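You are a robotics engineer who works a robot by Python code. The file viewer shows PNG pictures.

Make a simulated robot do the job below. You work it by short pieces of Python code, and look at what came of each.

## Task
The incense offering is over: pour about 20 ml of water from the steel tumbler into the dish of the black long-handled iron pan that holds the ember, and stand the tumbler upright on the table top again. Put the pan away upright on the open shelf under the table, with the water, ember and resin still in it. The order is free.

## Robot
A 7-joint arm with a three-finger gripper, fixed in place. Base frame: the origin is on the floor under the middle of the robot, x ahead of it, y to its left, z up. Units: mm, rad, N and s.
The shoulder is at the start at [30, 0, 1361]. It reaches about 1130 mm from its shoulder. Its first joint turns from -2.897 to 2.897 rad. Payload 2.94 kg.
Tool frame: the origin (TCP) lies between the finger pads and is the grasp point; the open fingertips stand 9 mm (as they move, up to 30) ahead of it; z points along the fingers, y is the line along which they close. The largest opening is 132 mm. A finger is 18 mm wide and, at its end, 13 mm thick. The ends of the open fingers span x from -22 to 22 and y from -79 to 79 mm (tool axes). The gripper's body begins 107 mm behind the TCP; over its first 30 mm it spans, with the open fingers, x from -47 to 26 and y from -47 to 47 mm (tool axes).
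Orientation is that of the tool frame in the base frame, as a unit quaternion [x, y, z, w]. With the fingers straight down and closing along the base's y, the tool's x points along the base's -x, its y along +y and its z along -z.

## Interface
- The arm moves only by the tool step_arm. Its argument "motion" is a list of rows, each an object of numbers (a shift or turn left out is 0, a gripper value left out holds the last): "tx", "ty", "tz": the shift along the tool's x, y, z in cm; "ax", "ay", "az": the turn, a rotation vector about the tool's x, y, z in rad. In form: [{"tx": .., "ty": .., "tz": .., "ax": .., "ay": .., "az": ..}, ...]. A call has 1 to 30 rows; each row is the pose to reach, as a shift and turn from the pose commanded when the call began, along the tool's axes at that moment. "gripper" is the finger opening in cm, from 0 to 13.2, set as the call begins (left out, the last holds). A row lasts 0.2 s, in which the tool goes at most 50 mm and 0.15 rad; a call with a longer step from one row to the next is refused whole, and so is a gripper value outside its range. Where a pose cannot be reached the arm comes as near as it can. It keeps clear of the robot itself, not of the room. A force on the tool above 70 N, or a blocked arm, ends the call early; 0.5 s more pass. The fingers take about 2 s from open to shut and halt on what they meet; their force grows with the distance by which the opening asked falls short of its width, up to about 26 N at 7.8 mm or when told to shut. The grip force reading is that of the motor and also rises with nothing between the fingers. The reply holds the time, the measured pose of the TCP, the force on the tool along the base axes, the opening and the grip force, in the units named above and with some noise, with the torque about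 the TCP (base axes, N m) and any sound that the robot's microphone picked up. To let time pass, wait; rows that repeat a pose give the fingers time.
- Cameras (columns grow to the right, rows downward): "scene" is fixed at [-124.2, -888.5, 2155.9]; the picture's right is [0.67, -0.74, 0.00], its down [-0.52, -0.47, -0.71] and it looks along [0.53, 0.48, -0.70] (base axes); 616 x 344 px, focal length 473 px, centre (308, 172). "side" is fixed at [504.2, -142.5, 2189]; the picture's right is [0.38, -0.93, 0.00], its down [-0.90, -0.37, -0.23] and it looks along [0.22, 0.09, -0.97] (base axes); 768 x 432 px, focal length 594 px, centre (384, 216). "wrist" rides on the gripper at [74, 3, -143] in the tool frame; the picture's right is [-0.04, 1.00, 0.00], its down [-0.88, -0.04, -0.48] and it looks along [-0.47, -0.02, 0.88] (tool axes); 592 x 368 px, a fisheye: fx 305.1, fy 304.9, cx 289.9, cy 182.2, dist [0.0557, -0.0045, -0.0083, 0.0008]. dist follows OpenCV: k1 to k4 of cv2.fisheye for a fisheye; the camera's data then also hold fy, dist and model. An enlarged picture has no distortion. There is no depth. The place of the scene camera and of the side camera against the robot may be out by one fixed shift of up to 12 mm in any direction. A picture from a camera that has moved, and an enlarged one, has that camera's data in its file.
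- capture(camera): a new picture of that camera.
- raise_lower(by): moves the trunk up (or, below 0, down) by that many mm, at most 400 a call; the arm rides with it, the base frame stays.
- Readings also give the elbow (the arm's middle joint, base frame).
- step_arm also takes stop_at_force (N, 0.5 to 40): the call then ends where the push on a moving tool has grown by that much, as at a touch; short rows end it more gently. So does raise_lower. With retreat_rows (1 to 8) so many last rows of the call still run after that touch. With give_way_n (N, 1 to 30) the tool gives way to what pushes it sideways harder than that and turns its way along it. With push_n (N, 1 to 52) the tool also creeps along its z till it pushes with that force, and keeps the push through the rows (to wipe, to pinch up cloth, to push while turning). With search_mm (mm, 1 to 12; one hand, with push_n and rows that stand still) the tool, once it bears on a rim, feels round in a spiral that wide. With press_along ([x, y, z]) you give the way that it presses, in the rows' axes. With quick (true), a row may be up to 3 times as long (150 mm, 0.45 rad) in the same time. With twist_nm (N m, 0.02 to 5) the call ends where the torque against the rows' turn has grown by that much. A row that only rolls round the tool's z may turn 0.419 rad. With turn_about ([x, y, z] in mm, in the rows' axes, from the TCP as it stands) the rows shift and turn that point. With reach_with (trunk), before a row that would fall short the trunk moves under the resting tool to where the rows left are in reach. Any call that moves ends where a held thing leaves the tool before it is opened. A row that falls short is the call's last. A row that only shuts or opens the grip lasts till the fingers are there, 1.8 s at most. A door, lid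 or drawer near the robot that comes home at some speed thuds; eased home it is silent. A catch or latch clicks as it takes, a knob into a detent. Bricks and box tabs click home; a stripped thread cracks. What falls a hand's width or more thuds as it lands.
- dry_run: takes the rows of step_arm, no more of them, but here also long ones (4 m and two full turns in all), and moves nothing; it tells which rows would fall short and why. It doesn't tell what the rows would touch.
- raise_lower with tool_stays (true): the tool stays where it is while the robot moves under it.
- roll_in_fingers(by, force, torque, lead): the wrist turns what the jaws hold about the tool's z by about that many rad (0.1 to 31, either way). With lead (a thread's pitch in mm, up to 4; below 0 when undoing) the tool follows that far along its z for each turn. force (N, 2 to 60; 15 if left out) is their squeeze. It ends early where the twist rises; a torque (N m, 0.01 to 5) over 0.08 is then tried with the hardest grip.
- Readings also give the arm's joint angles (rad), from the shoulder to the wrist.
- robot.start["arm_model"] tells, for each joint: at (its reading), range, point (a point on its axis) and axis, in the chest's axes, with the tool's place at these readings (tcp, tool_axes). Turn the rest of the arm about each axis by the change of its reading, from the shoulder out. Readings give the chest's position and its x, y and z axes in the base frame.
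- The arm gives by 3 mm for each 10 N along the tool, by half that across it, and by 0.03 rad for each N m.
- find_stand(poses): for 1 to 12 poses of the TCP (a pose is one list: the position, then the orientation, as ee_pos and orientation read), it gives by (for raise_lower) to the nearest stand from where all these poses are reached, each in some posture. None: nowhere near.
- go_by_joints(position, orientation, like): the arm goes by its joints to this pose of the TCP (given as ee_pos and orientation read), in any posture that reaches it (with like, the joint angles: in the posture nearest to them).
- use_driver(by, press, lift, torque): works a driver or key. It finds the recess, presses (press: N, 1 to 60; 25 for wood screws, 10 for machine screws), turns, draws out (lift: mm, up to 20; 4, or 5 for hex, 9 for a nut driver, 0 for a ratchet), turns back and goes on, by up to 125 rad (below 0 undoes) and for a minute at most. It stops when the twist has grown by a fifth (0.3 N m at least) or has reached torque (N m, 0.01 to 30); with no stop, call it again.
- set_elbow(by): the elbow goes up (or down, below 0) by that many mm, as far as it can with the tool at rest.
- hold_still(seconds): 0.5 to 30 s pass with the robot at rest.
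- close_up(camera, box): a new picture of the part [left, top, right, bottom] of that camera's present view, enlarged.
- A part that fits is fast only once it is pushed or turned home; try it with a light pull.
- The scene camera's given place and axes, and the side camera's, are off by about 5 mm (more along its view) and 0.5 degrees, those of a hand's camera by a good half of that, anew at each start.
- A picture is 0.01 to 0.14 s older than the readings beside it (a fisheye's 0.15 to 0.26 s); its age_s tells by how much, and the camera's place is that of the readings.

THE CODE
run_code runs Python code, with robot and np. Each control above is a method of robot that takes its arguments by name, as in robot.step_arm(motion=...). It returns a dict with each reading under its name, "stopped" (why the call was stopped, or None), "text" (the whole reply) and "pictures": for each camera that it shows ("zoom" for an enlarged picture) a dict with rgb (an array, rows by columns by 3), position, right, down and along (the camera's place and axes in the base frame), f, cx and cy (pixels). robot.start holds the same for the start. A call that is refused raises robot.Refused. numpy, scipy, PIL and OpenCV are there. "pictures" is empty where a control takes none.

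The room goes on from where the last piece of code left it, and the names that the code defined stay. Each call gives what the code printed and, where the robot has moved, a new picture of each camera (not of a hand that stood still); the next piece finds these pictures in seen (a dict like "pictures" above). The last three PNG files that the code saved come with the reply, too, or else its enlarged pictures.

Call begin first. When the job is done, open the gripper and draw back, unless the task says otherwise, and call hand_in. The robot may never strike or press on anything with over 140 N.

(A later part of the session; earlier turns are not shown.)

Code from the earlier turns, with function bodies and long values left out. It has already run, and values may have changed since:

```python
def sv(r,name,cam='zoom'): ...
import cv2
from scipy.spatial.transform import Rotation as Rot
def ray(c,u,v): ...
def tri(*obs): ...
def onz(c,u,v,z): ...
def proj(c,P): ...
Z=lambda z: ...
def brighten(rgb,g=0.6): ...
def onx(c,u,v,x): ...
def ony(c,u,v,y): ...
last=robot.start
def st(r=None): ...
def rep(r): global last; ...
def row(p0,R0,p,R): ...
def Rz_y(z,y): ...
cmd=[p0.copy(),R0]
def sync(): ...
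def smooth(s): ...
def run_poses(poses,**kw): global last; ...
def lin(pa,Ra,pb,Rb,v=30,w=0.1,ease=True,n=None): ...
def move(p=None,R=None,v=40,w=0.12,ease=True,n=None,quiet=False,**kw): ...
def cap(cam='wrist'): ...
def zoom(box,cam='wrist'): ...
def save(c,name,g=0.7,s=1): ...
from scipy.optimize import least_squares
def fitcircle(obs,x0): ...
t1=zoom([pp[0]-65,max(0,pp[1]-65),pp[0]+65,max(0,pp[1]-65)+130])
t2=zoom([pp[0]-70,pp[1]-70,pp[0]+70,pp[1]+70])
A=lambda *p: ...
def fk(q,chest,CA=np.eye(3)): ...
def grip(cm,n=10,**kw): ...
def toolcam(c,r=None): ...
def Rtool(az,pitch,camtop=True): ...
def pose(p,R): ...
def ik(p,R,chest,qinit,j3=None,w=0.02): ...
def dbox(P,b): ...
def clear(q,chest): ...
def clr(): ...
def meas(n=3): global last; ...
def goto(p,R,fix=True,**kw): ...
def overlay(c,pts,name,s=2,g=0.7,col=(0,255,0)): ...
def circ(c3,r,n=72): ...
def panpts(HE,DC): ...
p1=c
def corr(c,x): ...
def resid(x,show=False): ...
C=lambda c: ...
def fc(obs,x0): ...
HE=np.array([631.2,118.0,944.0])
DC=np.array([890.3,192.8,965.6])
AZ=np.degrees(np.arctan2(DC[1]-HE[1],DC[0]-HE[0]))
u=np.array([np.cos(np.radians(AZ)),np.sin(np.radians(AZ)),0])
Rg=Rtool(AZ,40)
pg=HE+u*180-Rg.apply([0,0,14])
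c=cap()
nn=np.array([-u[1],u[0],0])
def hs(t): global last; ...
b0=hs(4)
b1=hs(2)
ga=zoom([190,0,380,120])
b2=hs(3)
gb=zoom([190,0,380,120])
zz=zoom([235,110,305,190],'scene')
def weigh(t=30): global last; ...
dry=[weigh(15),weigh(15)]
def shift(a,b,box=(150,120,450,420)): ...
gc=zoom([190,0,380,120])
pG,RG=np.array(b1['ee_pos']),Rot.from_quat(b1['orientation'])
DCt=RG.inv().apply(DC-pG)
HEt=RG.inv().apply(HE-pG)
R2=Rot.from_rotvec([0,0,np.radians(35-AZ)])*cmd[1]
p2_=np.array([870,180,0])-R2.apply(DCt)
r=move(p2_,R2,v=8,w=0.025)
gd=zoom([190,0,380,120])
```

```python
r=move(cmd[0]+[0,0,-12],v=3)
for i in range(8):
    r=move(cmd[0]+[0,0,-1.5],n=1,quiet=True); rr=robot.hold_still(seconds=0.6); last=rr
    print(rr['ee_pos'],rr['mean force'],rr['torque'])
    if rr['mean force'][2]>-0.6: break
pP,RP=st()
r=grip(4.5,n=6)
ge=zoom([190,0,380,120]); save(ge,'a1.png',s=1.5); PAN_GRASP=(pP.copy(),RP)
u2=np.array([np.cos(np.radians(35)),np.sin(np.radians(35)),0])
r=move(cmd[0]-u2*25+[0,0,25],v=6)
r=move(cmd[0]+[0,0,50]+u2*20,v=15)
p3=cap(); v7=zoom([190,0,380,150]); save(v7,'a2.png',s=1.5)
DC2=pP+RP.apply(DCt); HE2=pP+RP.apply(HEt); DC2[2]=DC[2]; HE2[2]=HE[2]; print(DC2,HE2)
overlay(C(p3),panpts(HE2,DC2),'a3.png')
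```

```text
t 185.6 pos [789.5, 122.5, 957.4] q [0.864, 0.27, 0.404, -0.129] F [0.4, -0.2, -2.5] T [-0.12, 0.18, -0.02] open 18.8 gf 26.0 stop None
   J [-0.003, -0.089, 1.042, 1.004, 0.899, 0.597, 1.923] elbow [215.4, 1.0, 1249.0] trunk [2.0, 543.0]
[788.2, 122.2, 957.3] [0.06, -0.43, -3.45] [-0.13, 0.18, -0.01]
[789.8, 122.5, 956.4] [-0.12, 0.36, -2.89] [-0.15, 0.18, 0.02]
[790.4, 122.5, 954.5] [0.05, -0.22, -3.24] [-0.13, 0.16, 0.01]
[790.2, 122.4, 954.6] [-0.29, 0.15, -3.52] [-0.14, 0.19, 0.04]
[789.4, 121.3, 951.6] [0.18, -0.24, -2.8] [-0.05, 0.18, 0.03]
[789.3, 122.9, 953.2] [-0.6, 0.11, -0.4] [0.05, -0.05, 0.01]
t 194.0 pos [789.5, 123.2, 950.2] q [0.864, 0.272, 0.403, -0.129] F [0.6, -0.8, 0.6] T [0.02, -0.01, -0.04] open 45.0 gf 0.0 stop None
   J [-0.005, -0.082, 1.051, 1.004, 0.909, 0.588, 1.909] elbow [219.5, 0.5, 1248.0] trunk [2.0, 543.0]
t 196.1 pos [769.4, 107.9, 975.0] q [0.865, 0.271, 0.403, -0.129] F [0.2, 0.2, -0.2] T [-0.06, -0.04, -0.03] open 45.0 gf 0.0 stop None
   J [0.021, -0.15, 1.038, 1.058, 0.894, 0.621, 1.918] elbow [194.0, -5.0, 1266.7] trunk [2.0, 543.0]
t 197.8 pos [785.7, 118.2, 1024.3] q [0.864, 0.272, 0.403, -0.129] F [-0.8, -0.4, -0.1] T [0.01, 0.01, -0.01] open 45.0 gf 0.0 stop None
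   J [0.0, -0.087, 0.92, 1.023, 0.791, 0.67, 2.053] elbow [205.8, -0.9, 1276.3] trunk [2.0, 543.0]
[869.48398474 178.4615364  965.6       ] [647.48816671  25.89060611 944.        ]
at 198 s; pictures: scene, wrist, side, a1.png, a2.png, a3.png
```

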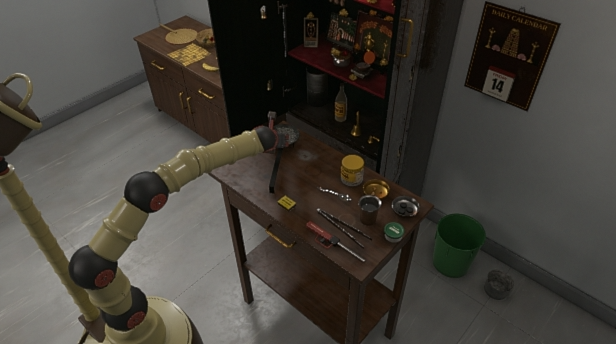

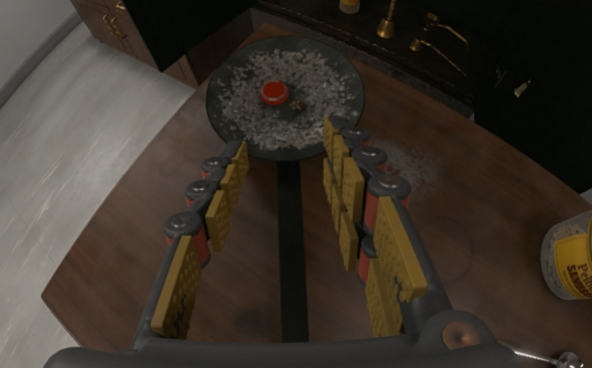

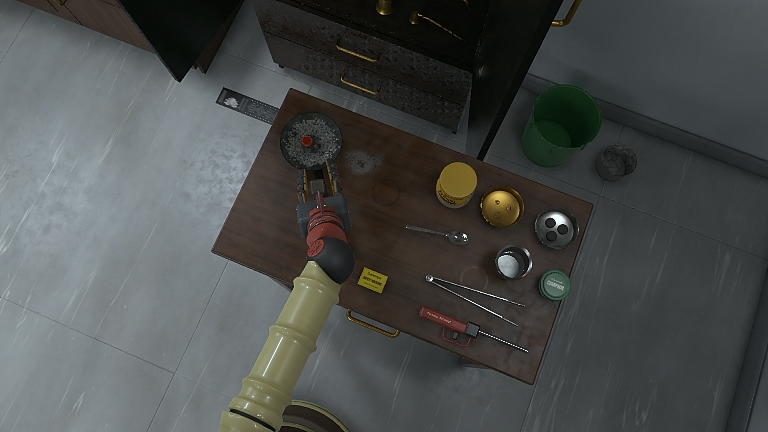

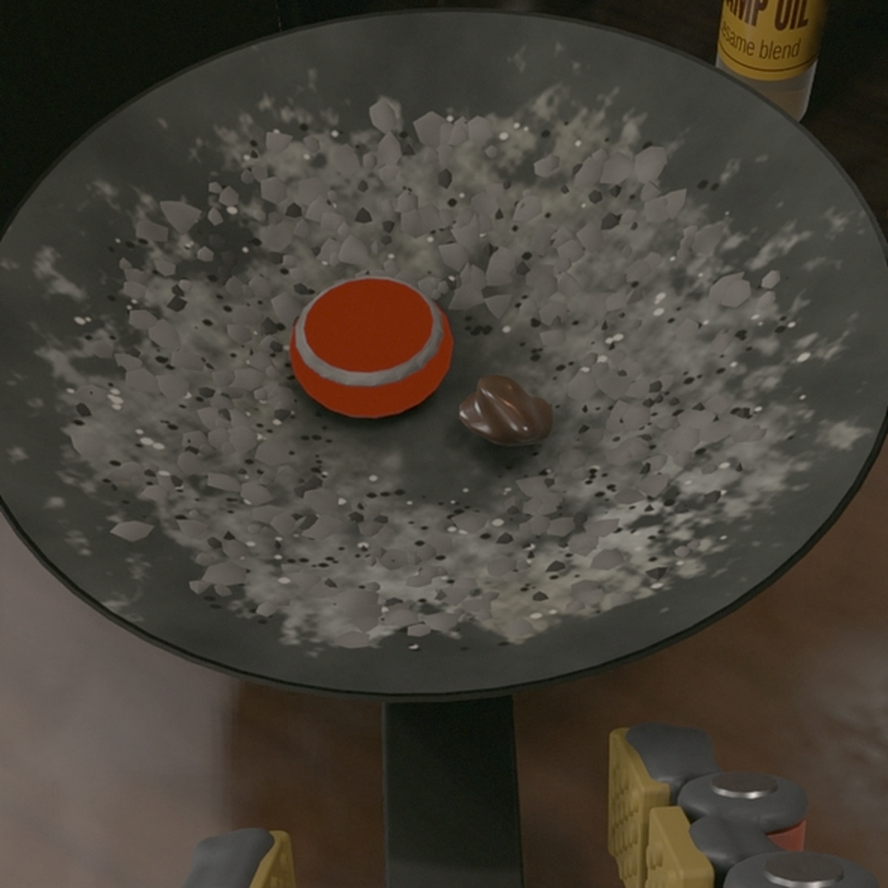

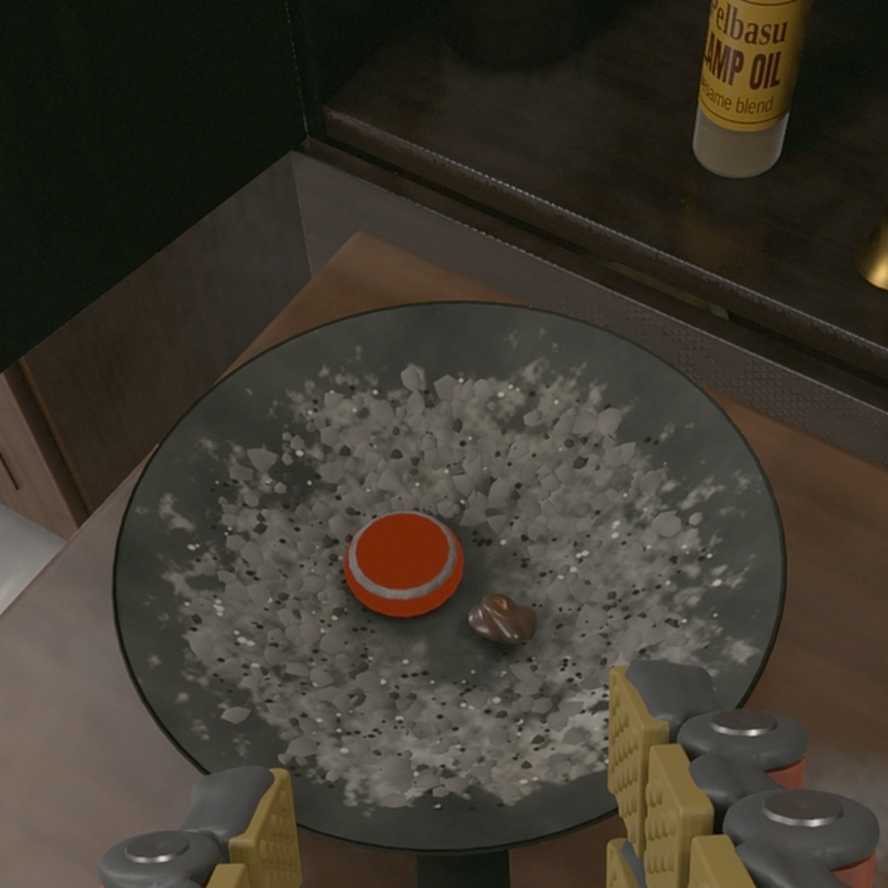

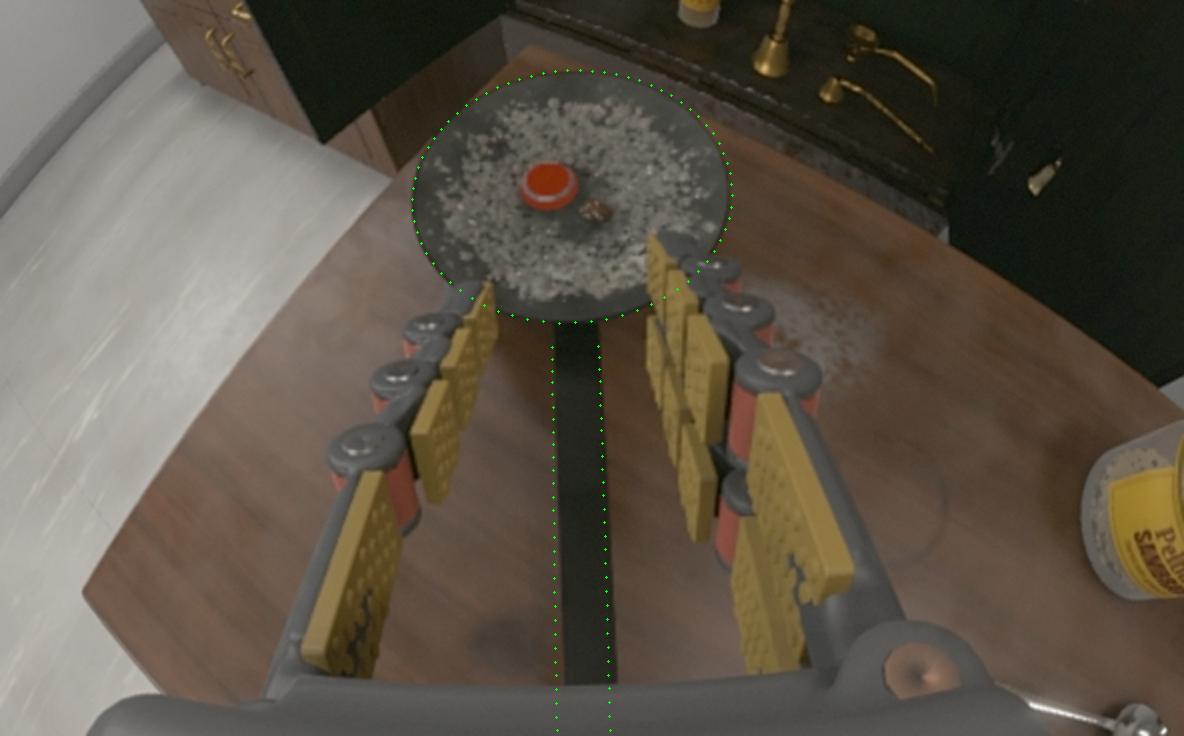

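```python
TUM=np.array([778.9,-314.2,908.5])
PT0=25
Rt0=Rtool(0,PT0)
pt=TUM+[0,0,48]-Rt0.apply([0,0,14]); print(pt)
r=move([740,60,1090],Rtool(35,40))
r=move([700,-200,1080],Rtool(10,30),gripper=8.6)
r=goto(pt-Rt0.apply([0,0,85])+[0,0,10],Rt0,v=25)
clr()
c=cap(); tp=[circ(TUM+[0,0,88.3],36.8),circ(TUM,26.5),circ(TUM+[0,0,51],29.4)]
overlay(C(c),tp,'a1.png')
t3=zoom([205,0,375,170]); save(t3,'a2.png',s=1.5)
```

```text
[ 766.21169098 -314.2         962.41665566]
t 199.0 pos [739.5, 57.2, 1088.2] q [0.864, 0.271, 0.403, -0.13] F [-0.3, 0.4, -0.3] T [0.01, 0.02, 0.03] open 45.0 gf 0.1 stop None
   J [0.115, -0.22, 0.915, 1.058, 0.775, 0.82, 2.04] elbow [155.7, -16.2, 1296.8] trunk [2.0, 543.0]
t 202.1 pos [698.0, -202.5, 1077.3] q [0.863, 0.075, 0.498, -0.044] F [-0.4, -0.3, -0.9] T [-0.02, -0.02, 0.03] open 85.6 gf 0.0 stop None
   J [0.508, -0.387, 1.079, 1.155, 1.08, 0.672, 1.787] elbow [108.9, -45.3, 1285.7] trunk [2.0, 543.0]
t 206.5 pos [688.3, -313.7, 1010.5] q [0.843, -0.001, 0.538, -0.001] F [0.1, -0.2, -0.8] T [0.0, 0.01, 0.02] open 85.6 gf 0.0 stop None
   J [0.651, -0.38, 1.297, 1.045, 1.372, 0.595, 1.503] elbow [124.1, -70.4, 1246.0] trunk [2.0, 543.0]
   clear {'upper': ('top', 489), 'fore': ('top', 199), 'hand': ('top', 101), 'cam': ('top', 182)}
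at 206 s; pictures: scene, wrist, side, a1.png, a2.png
```

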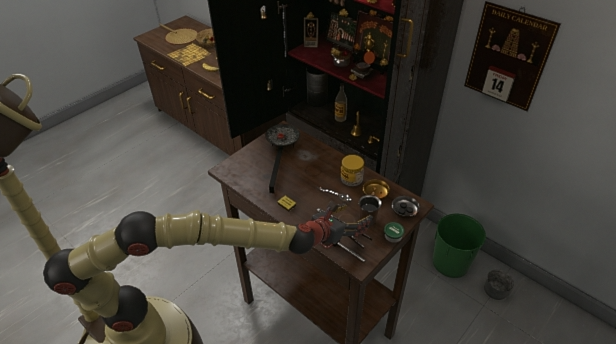

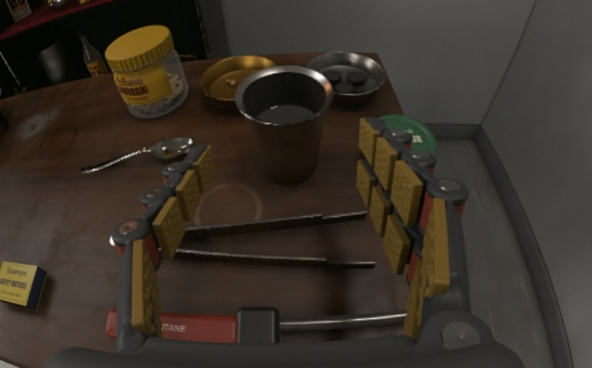

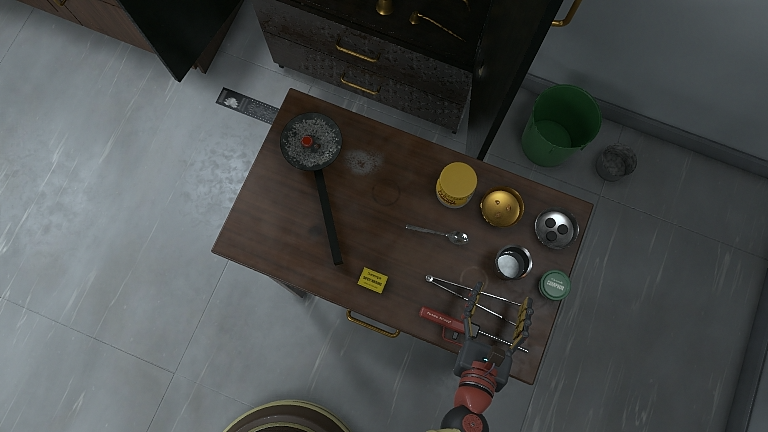

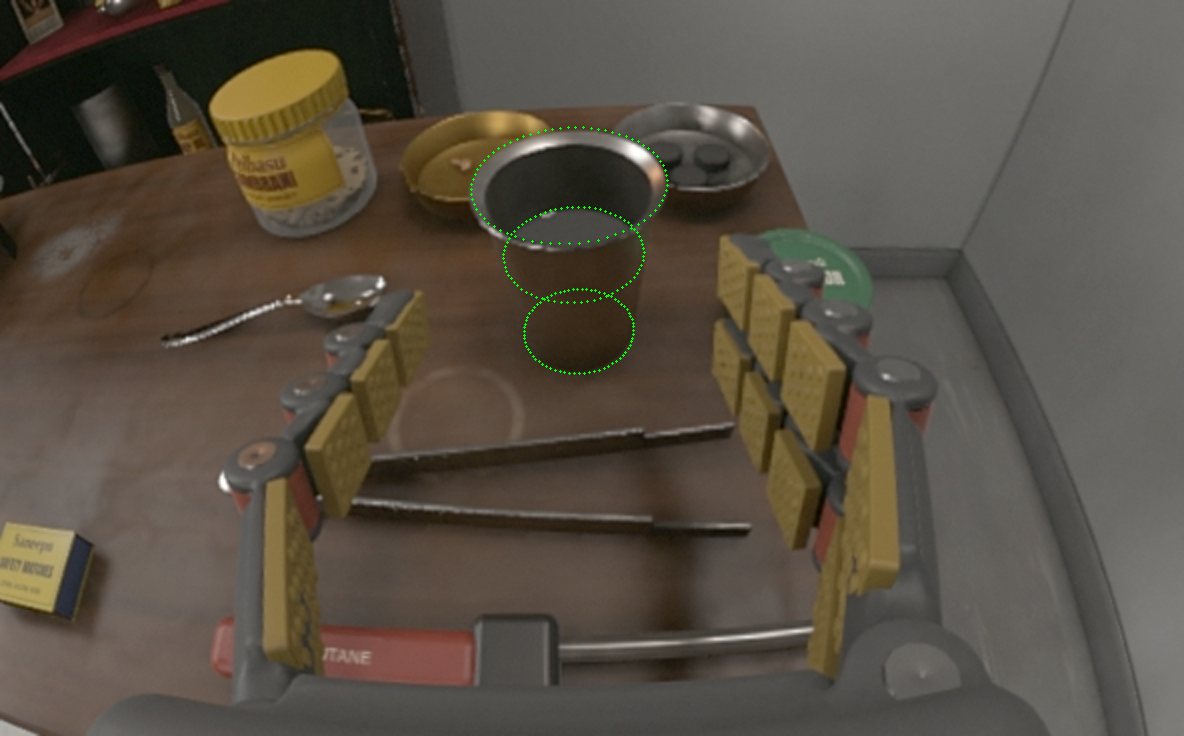

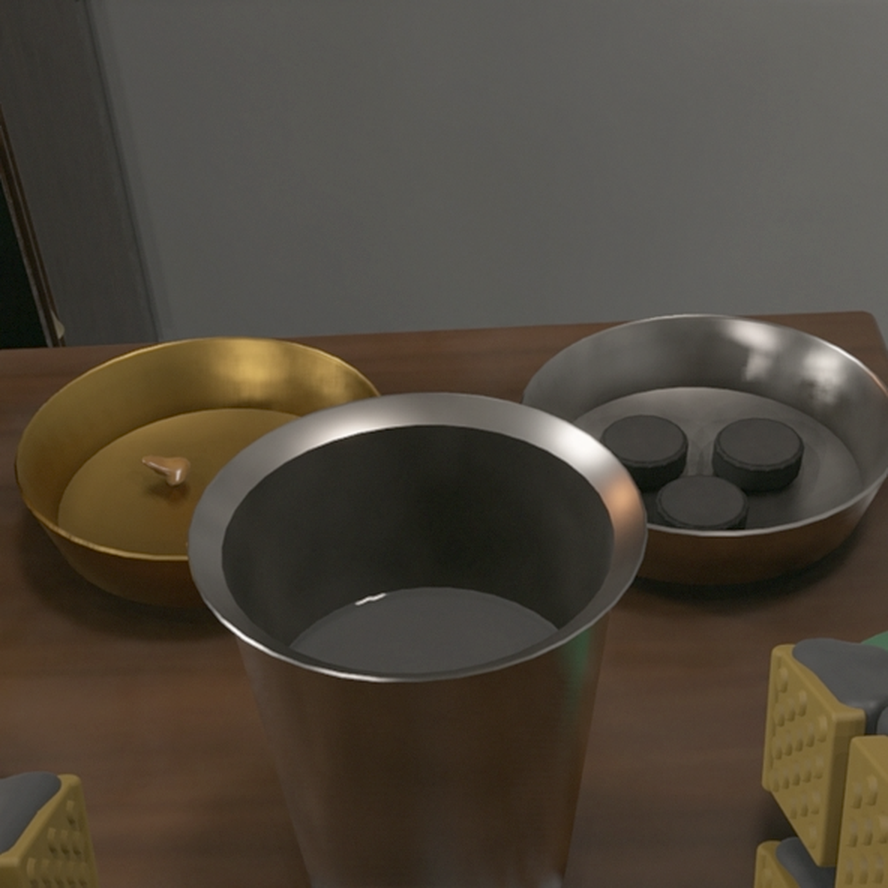

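```python
rim_o=[(t1,A([237,390],[515,75],[791,385],[520,684],[300,188],[720,178],[700,610],[320,598])),(t2,A([263,530],[530,312],[766,520],[515,732],[330,385],[700,378],[690,676],[340,678])),(t3,A([188,548],[430,392],[647,530],[400,683]))]
print('rim',fc(rim_o,[780,-320,995,38.]))
print('water',fc([(t1,A([314,370],[510,158],[703,372],[510,586])),(t2,A([330,430],[505,558],[686,410],[400,527],[620,520])),(t3,A([290,645],[425,587],[558,628]))],[780,-320,960,30.]))
e0=weigh(20)
pt=np.array([778.3,-314.0,908.5])+[0,0,48]-Rt0.apply([0,0,14])
r=move(pt-Rt0.apply([0,0,30]),v=10,stop_at_force=3)
if not r['stopped']: r=move(pt,v=6,stop_at_force=3)
c=cap(); overlay(C(c),tp,'a1.png')
zz=zoom([455,215,595,345],'side'); save(zz,'a2.png',s=1.5)
zz=zoom([320,175,420,255],'scene'); save(zz,'a3.png',s=2)
```

```text
rim (array([ 779.5, -314.1,  994.9,   37.2]), np.float64(1.4))
water (array([ 779.3, -314.2,  957.5,   29.8]), np.float64(1.0))
weigh 20 [-0.01, -0.04, 0.03] T [0.03, 0.02, 0.01] pos [688.4, -313.8, 1010.4] t 226.5
t 229.6 pos [738.0, -312.7, 974.9] q [0.843, -0.001, 0.538, -0.001] F [0.1, -0.2, 0.4] T [-0.03, 0.0, 0.02] open 85.2 gf 0.1 stop None
   J [0.595, -0.236, 1.299, 0.932, 1.431, 0.539, 1.457] elbow [164.3, -92.1, 1226.0] trunk [2.0, 543.0]
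t 231.7 pos [763.3, -312.7, 964.6] q [0.843, -0.001, 0.538, -0.001] F [-0.8, 0.0, 0.3] T [-0.03, -0.01, -0.01] open 85.7 gf 0.1 stop None
   J [0.571, -0.152, 1.276, 0.874, 1.443, 0.517, 1.456] elbow [189.3, -99.7, 1216.3] trunk [2.0, 543.0]
at 232 s; pictures: scene, wrist, side, a1.png, a2.png, a3.png
```

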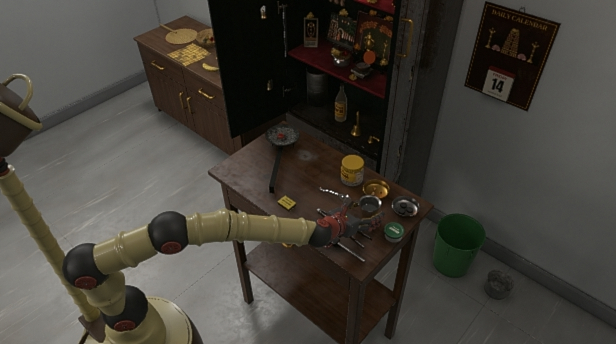

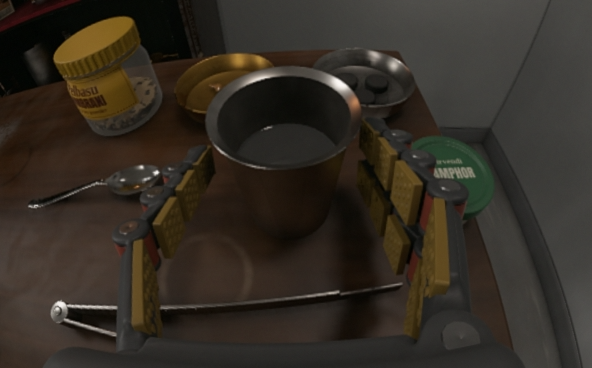

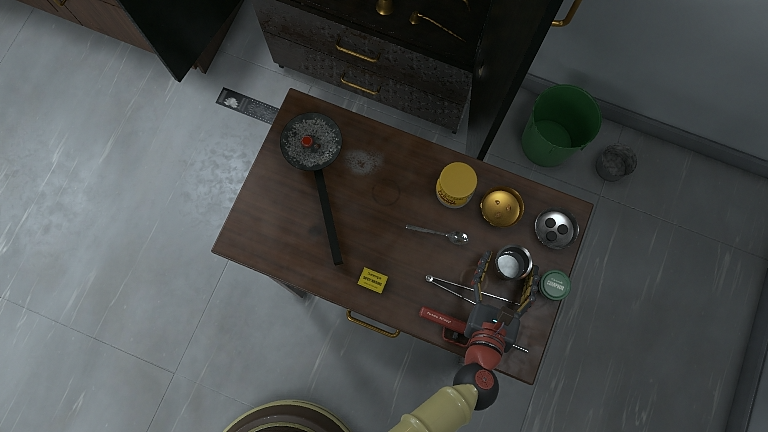

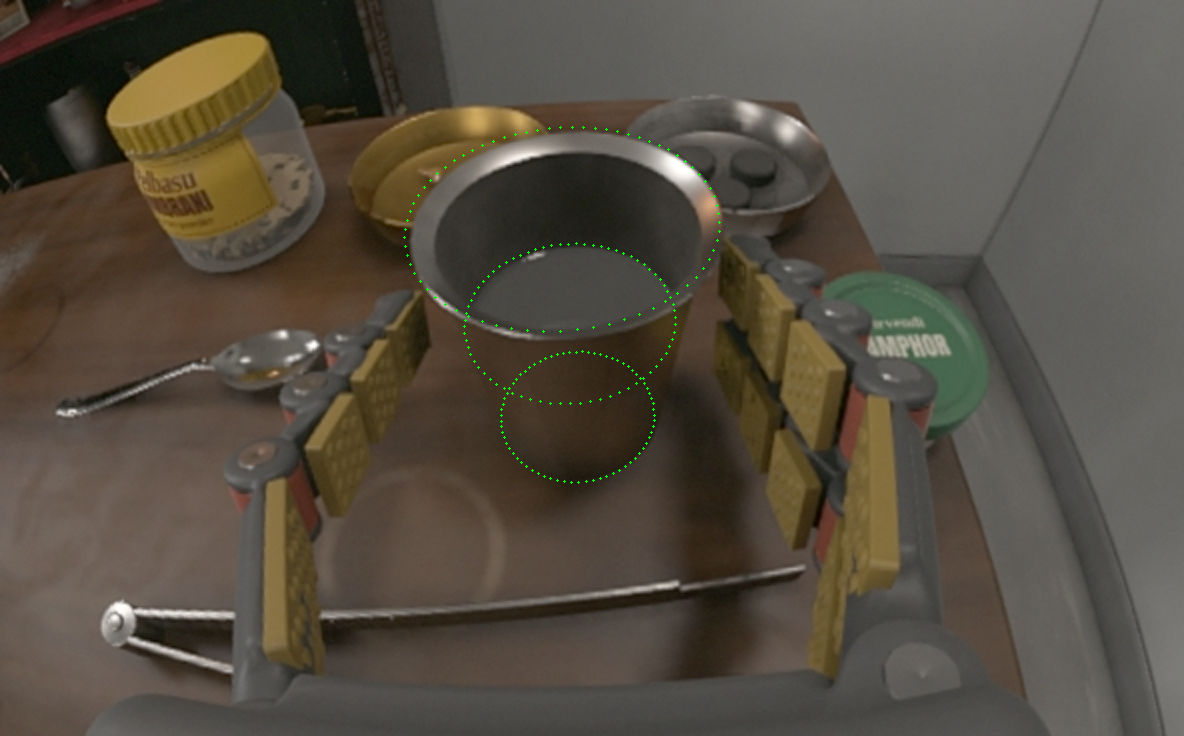

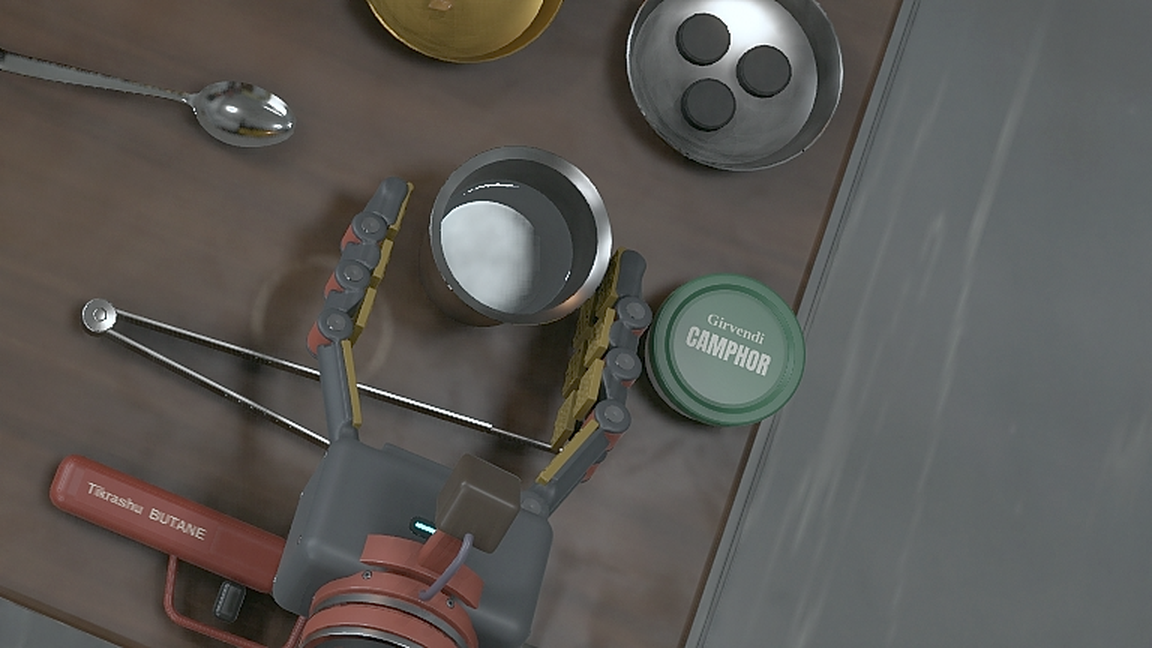

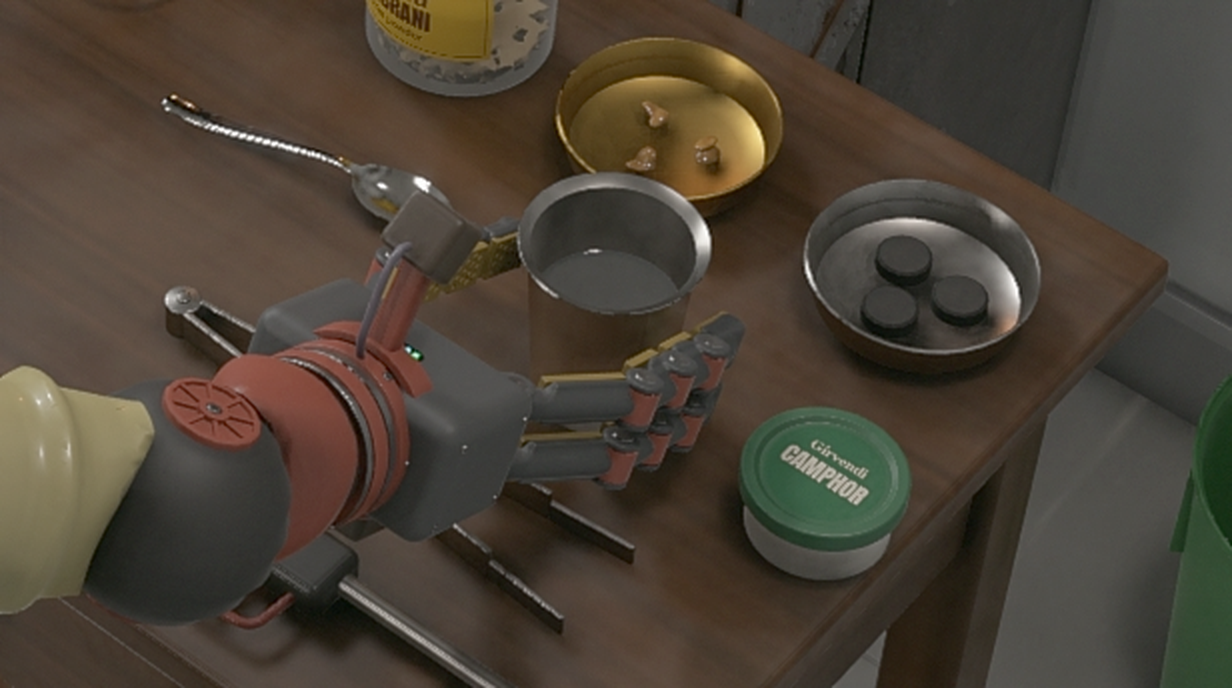

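```python
r=move(cmd[0]+[4,-1.3,-2],n=3)
r=grip(6.8,n=4)
pT0,RT0=meas(2); print(pT0)
ta=zoom([195,40,375,220]); tat=toolcam(C(ta)); save(ta,'a1.png',s=1.5)
r=grip(5.0,n=7)
hs(1)
r=move(cmd[0]+[0,0,25],v=5)
hs(1)
tb=zoom([195,40,375,220]); tbt=toolcam(C(tb)); save(tb,'a2.png',s=1.5); Tb=dict(last)
zz=zoom([320,170,420,250],'scene'); save(zz,'a3.png',s=2)
```

```text
t 232.8 pos [769.9, -313.9, 958.9] q [0.843, -0.001, 0.538, -0.001] F [0.2, 0.0, 0.0] T [0.0, 0.02, 0.03] open 85.7 gf 0.1 stop None
   J [0.567, -0.134, 1.272, 0.862, 1.447, 0.513, 1.454] elbow [192.4, -99.1, 1209.6] trunk [2.0, 543.0]
t 234.3 pos [769.3, -315.3, 962.4] q [0.844, -0.001, 0.537, -0.001] F [0.3, 0.5, 0.1] T [0.02, 0.01, -0.02] open 67.4 gf 0.0 stop None
   J [0.569, -0.131, 1.267, 0.864, 1.442, 0.517, 1.459] elbow [189.5, -101.8, 1208.7] trunk [2.0, 543.0]
[ 769.3  -315.3   962.35]
t 237.6 pos [769.3, -314.9, 962.5] q [0.843, -0.001, 0.537, -0.003] F [0.2, 0.4, 1.3] T [0.1, 0.0, -0.02] open 61.8 gf 25.7 stop None
   J [0.569, -0.129, 1.265, 0.864, 1.442, 0.518, 1.463] elbow [189.5, -101.8, 1208.7] trunk [2.0, 543.0]
hold 1 F [0.1, 0.5, 1.6] T [0.11, 0.03, 0.03] pos [769.3, -314.9, 962.5] q [0.843, -0.001, 0.537, -0.003] open 61.8 25.5
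t 240.6 pos [768.9, -315.6, 986.9] q [0.844, -0.001, 0.537, -0.002] F [0.3, 0.4, -2.3] T [0.0, 0.04, 0.02] open 61.8 gf 25.5 stop None
   J [0.567, -0.145, 1.236, 0.866, 1.367, 0.522, 1.546] elbow [185.2, -97.7, 1220.1] trunk [2.0, 543.0]
hold 1 F [-0.3, -0.4, -2.1] T [0.0, 0.02, 0.01] pos [768.9, -315.6, 986.8] q [0.844, -0.001, 0.537, -0.002] open 61.8 25.2
at 242 s; pictures: scene, wrist, side, a1.png, a2.png, a3.png
```

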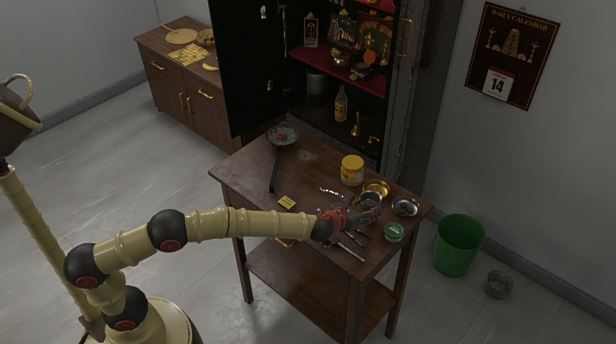

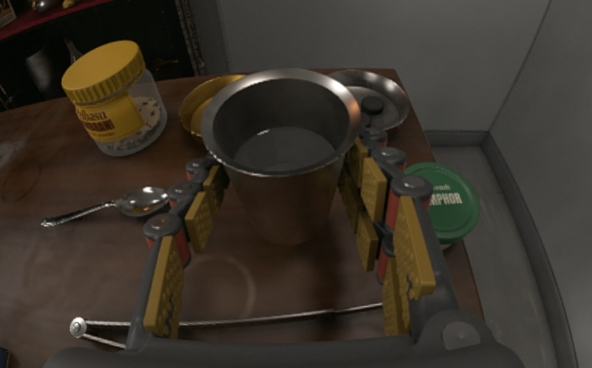

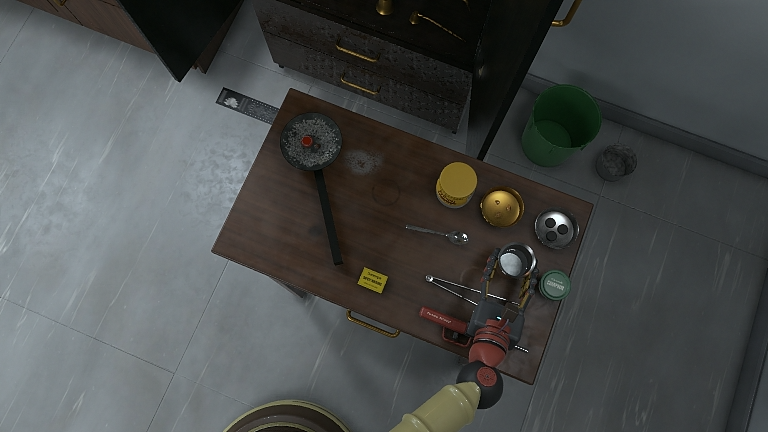

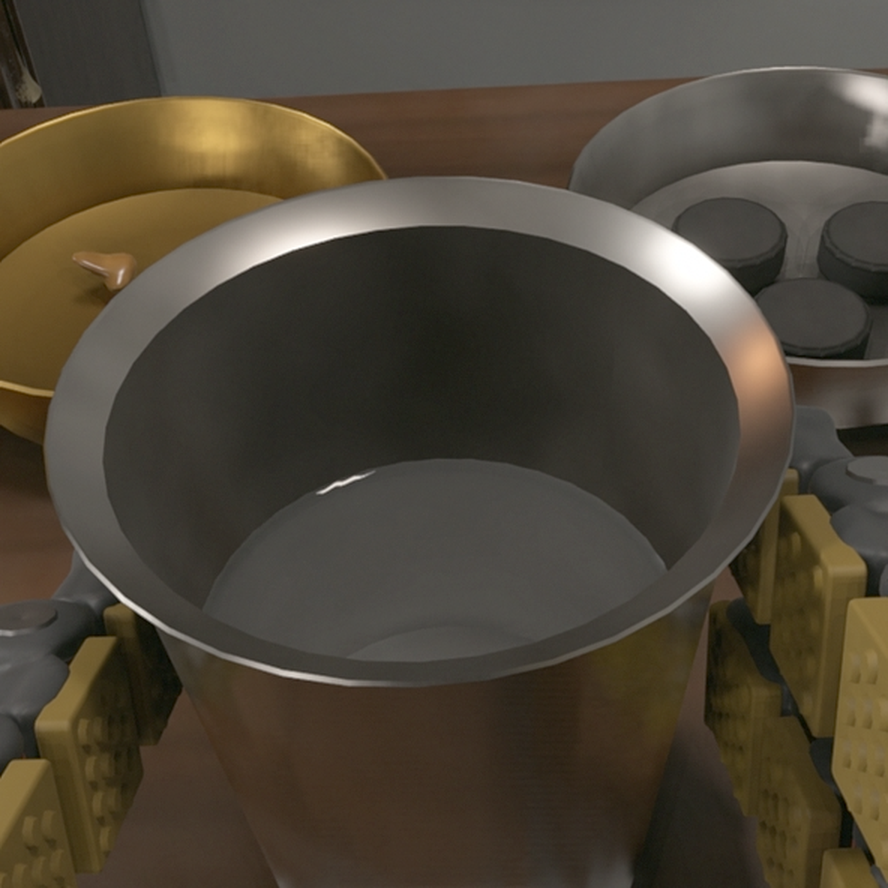

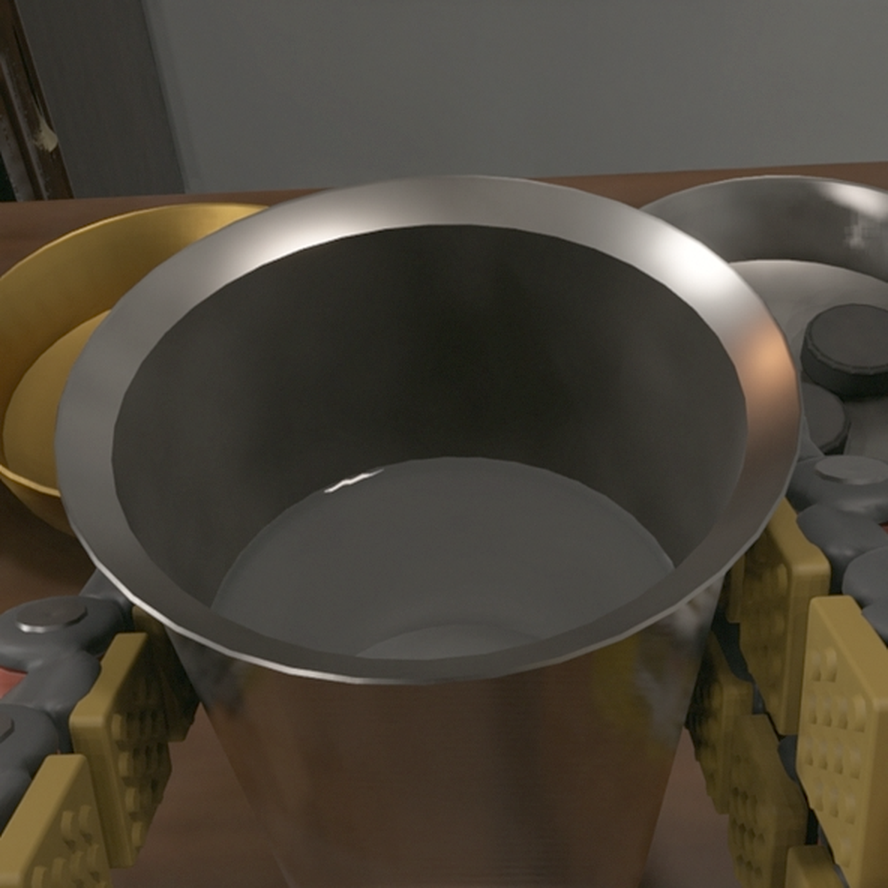

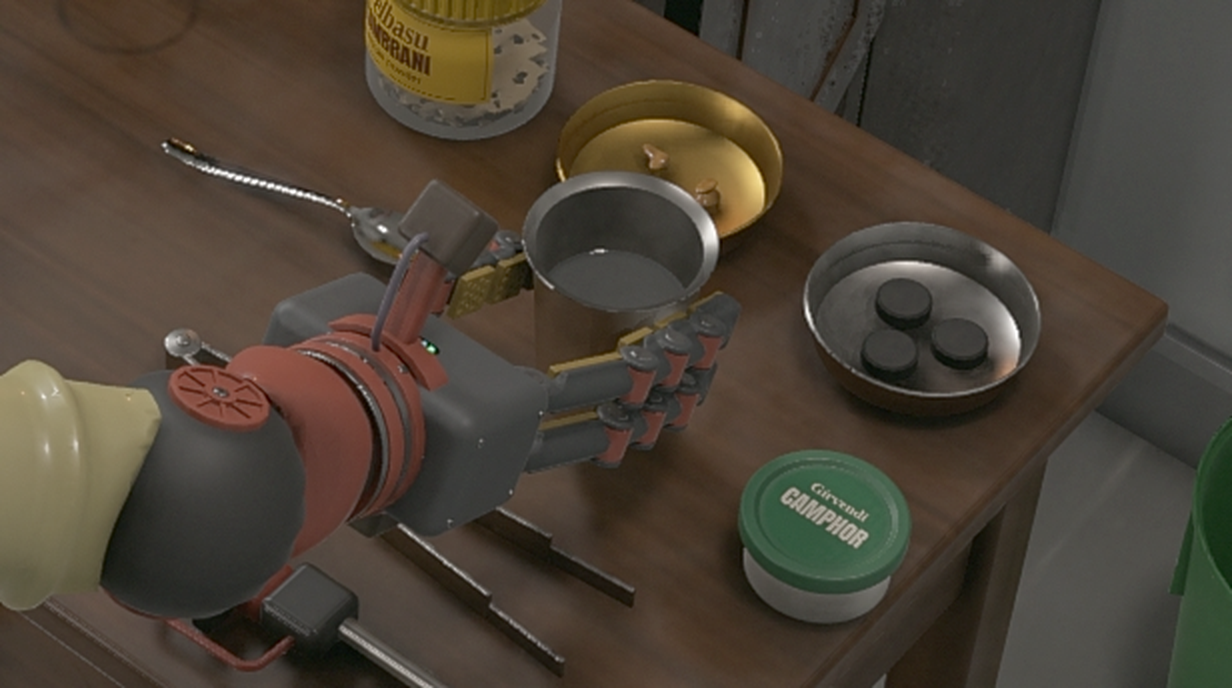

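```python
full=[weigh(30),weigh(30)]
def circ_res(c,pts,ctr,r,axis=np.array([0,0,1.])):
    out=[]
    for p in pts:
        o,d=ray(c,*p); t=((ctr-o)@axis)/(d@axis); out.append(np.linalg.norm(o+t*d-ctr)-r)
    return np.array(out)
rimP=A([55,455],[450,175],[803,420],[400,685],[170,250],[700,240],[690,597],[170,626])
neckP=A([112,455],[450,224],[748,425],[400,659],[230,282],[640,278],[640,596],[200,604])
watP=A([213,608],[455,457],[675,566],[320,490],[590,487])
cb=C(tb)
for Rr in (36.8,37.2):
    s=least_squares(lambda x:circ_res(cb,rimP,x,Rr),[779,-315,1021]); rc=s.x; print('rim',rc.round(1),s.fun.round(2))
    s=least_squares(lambda x:circ_res(cb,neckP,rc-[0,0,x[0]],x[1]),[3,32]); print(' neck',s.x.round(2),s.fun.round(2))
    s=least_squares(lambda x:circ_res(cb,watP,rc-[0,0,x[0]],x[1]),[37,29]); print(' water',s.x.round(2),s.fun.round(2))
# volume model
def prof(zs,flare=True):
    r=26.1+(31.8-26.1)*(zs-1)/(85.0-1)
    return np.where(zs>85,31.8+(zs-85)/3.2*5.0,r) if flare else r
def vol_below(th,lip,zmax=88.2,flare=True):
    zs=np.linspace(1,zmax,600);r=prof(zs,flare)
    xl=lip[0]-(lip[1]-zs)/np.tan(th)   # water where x>xl
    a=np.clip(xl/r,-1,1);Aa=r*r*(np.arccos(a)-a*np.sqrt(1-a*a))
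    return np.trapz(Aa,zs)/1000 if hasattr(np,'trapz') else np.trapezoid(Aa,zs)/1000
def vol_level(hh):
    zs=np.linspace(1,hh,300);return float(np.mean(np.pi*prof(zs)**2)*(hh-1)/1000)
print('V0',vol_level(51),'minus20 level',[(hh,round(vol_level(hh),1)) for hh in (42,43,44,45)])
for d in range(42,62,2):
    th=np.radians(d);print(d,'neck',round(vol_below(th,(31.8,85)),1),'rim',round(vol_below(th,(36.8,88.2)),1),'cone',round(vol_below(th,(32,88.2),flare=False),1))
```

```text
weigh 30 [-0.05, -0.01, -1.68] T [-0.01, 0.03, 0.0] pos [768.9, -315.6, 986.7] t 271.6
weigh 30 [-0.03, -0.04, -1.68] T [-0.01, 0.04, 0.0] pos [768.9, -315.6, 986.7] t 301.6
rim [ 778.2 -316.1 1021.2] [-0.42 -0.33 -0.02  0.21  0.48  0.14 -0.12  0.05]
 neck [ 3.4 31.7] [-0.03  0.36  0.27 -0.14  0.1  -0.7   0.06  0.08]
 water [36.86 29.27] [-0.43  0.01  0.4  -0.21  0.24]
rim [ 779.3 -316.1 1020.2] [-0.42 -0.33 -0.02  0.21  0.48  0.14 -0.12  0.05]
 neck [ 3.44 32.05] [-0.03  0.37  0.27 -0.14  0.1  -0.71  0.06  0.08]
 water [37.26 29.58] [-0.44  0.01  0.4  -0.21  0.24]
V0 121.5179266378693 minus20 level [(42, 97.4), (43, 100.1), (44, 102.7), (45, 105.3)]
42 neck 138.7 rim 135.0 cone 147.2
44 neck 133.2 rim 128.7 cone 141.7
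46 neck 127.5 rim 122.0 cone 135.8
48 neck 121.3 rim 114.9 cone 129.5
50 neck 114.8 rim 107.3 cone 122.9
52 neck 107.9 rim 99.3 cone 115.7
54 neck 100.4 rim 90.7 cone 108.1
56 neck 92.3 rim 81.5 cone 99.9
58 neck 83.9 rim 72.3 cone 91.0
60 neck 75.5 rim 63.4 cone 82.1
at 302 s; pictures: scene, wrist, side
```

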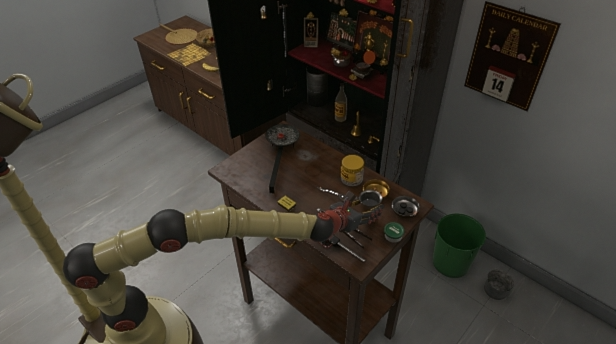

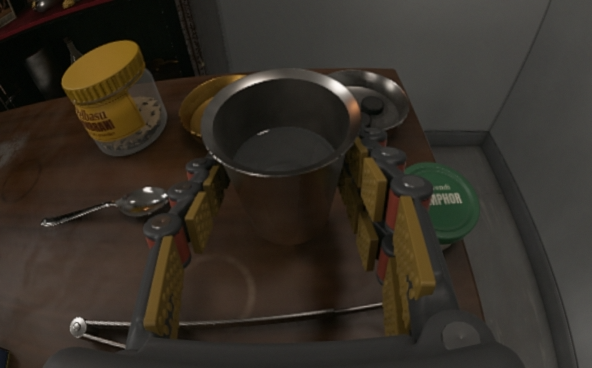

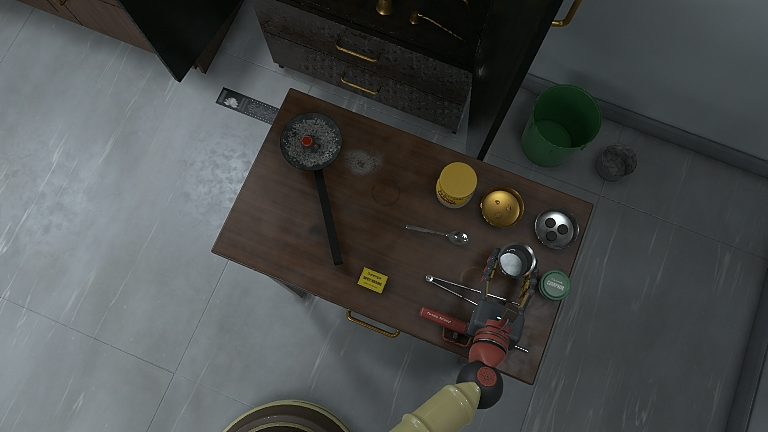

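```python
pB,RB=st(Tb)
rc=np.array([778.5,-316.1,1021.0])
lipt=RB.inv().apply(rc+[36.8,0,0]-pB); rct=RB.inv().apply(rc-pB); upt=RB.inv().apply([0,0,1])
RBc=cmd[1]
print(lipt,(RB.inv()*RBc).as_rotvec())
PAZ=35
def pourpose(th,extra=0,fwd=8):
    R=Rot.from_euler('z',PAZ,degrees=True)*Rot.from_euler('y',th,degrees=True)*RBc
    t=np.radians(min(th,50)); ext=88.2*np.cos(t)-10.3*np.sin(t)
    L=DC2+u2*fwd+[0,0,ext+12+extra]
    return L-R.apply(lipt),R
pa,Ra=pourpose(0,50); print(pa)
print(robot.dry_run(motion=[row(cmd[0],cmd[1],*x) for x in [(pa,Ra),pourpose(20,10),pourpose(40),pourpose(50),pourpose(58)]])['text'])
r=move([760,-314,1085],v=15)
r=move(pa,Ra,v=25,w=0.05)
def tilt(t0,t1,n,e0=0,e1=0,hold=0):
    ps=[pourpose(t0+(t1-t0)*smooth(i/n),e0+(e1-e0)*smooth(i/n)) for i in range(1,n+1)]
    r=run_poses(ps+[ps[-1]]*hold); rep(r)
    print('   actual tilt',np.degrees(np.arccos(st()[1].apply(upt)[2])).round(2),'lip',(st()[0]+st()[1].apply(lipt)).round(1))
    return r
r=tilt(0,40,25,50,3)
c=cap(); overlay(C(c),panpts(HE2,DC2),'a1.png')
zz=zoom([235,90,325,170],'scene'); save(zz,'a2.png',s=2,g=0.6)
zz=zoom([255,90,375,200],'side'); save(zz,'a3.png',s=1.5,g=0.6)
```

```text
[50.63883083  0.36924184 27.53947118] [-0.00229815  0.00115892 -0.00383462]
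[ 837.84941591  156.76153389 1081.54431673]
every row is in reach
t 304.0 pos [759.1, -312.9, 1085.9] q [0.844, -0.001, 0.537, -0.002] F [-0.1, 0.1, -1.6] T [0.01, 0.01, -0.04] open 61.8 gf 25.6 stop None
   J [0.574, -0.148, 1.014, 0.963, 1.164, 0.567, 1.778] elbow [167.5, -89.8, 1268.4] trunk [2.0, 543.0]
t 311.0 pos [836.3, 157.4, 1083.0] q [0.803, 0.253, 0.514, -0.163] F [-0.4, -0.2, -1.7] T [0.03, 0.02, 0.04] open 61.8 gf 26.2 stop None
   J [-0.03, -0.056, 0.972, 0.901, 1.159, 0.578, 1.784] elbow [220.9, 4.5, 1259.8] trunk [2.0, 543.0]
t 316.4 pos [827.0, 151.4, 1046.5] q [0.931, 0.293, 0.207, -0.063] F [0.5, 0.6, -1.0] T [-0.03, 0.03, -0.02] open 61.8 gf 25.3 stop None
   J [-0.12, 0.431, 0.41, 0.733, 0.215, 1.178, 2.609] elbow [315.1, 34.6, 1256.1] trunk [2.0, 543.0]
   actual tilt 39.94 lip [ 874.4  184.  1042.9]
at 317 s; pictures: scene, wrist, side, a1.png, a2.png, a3.png
```

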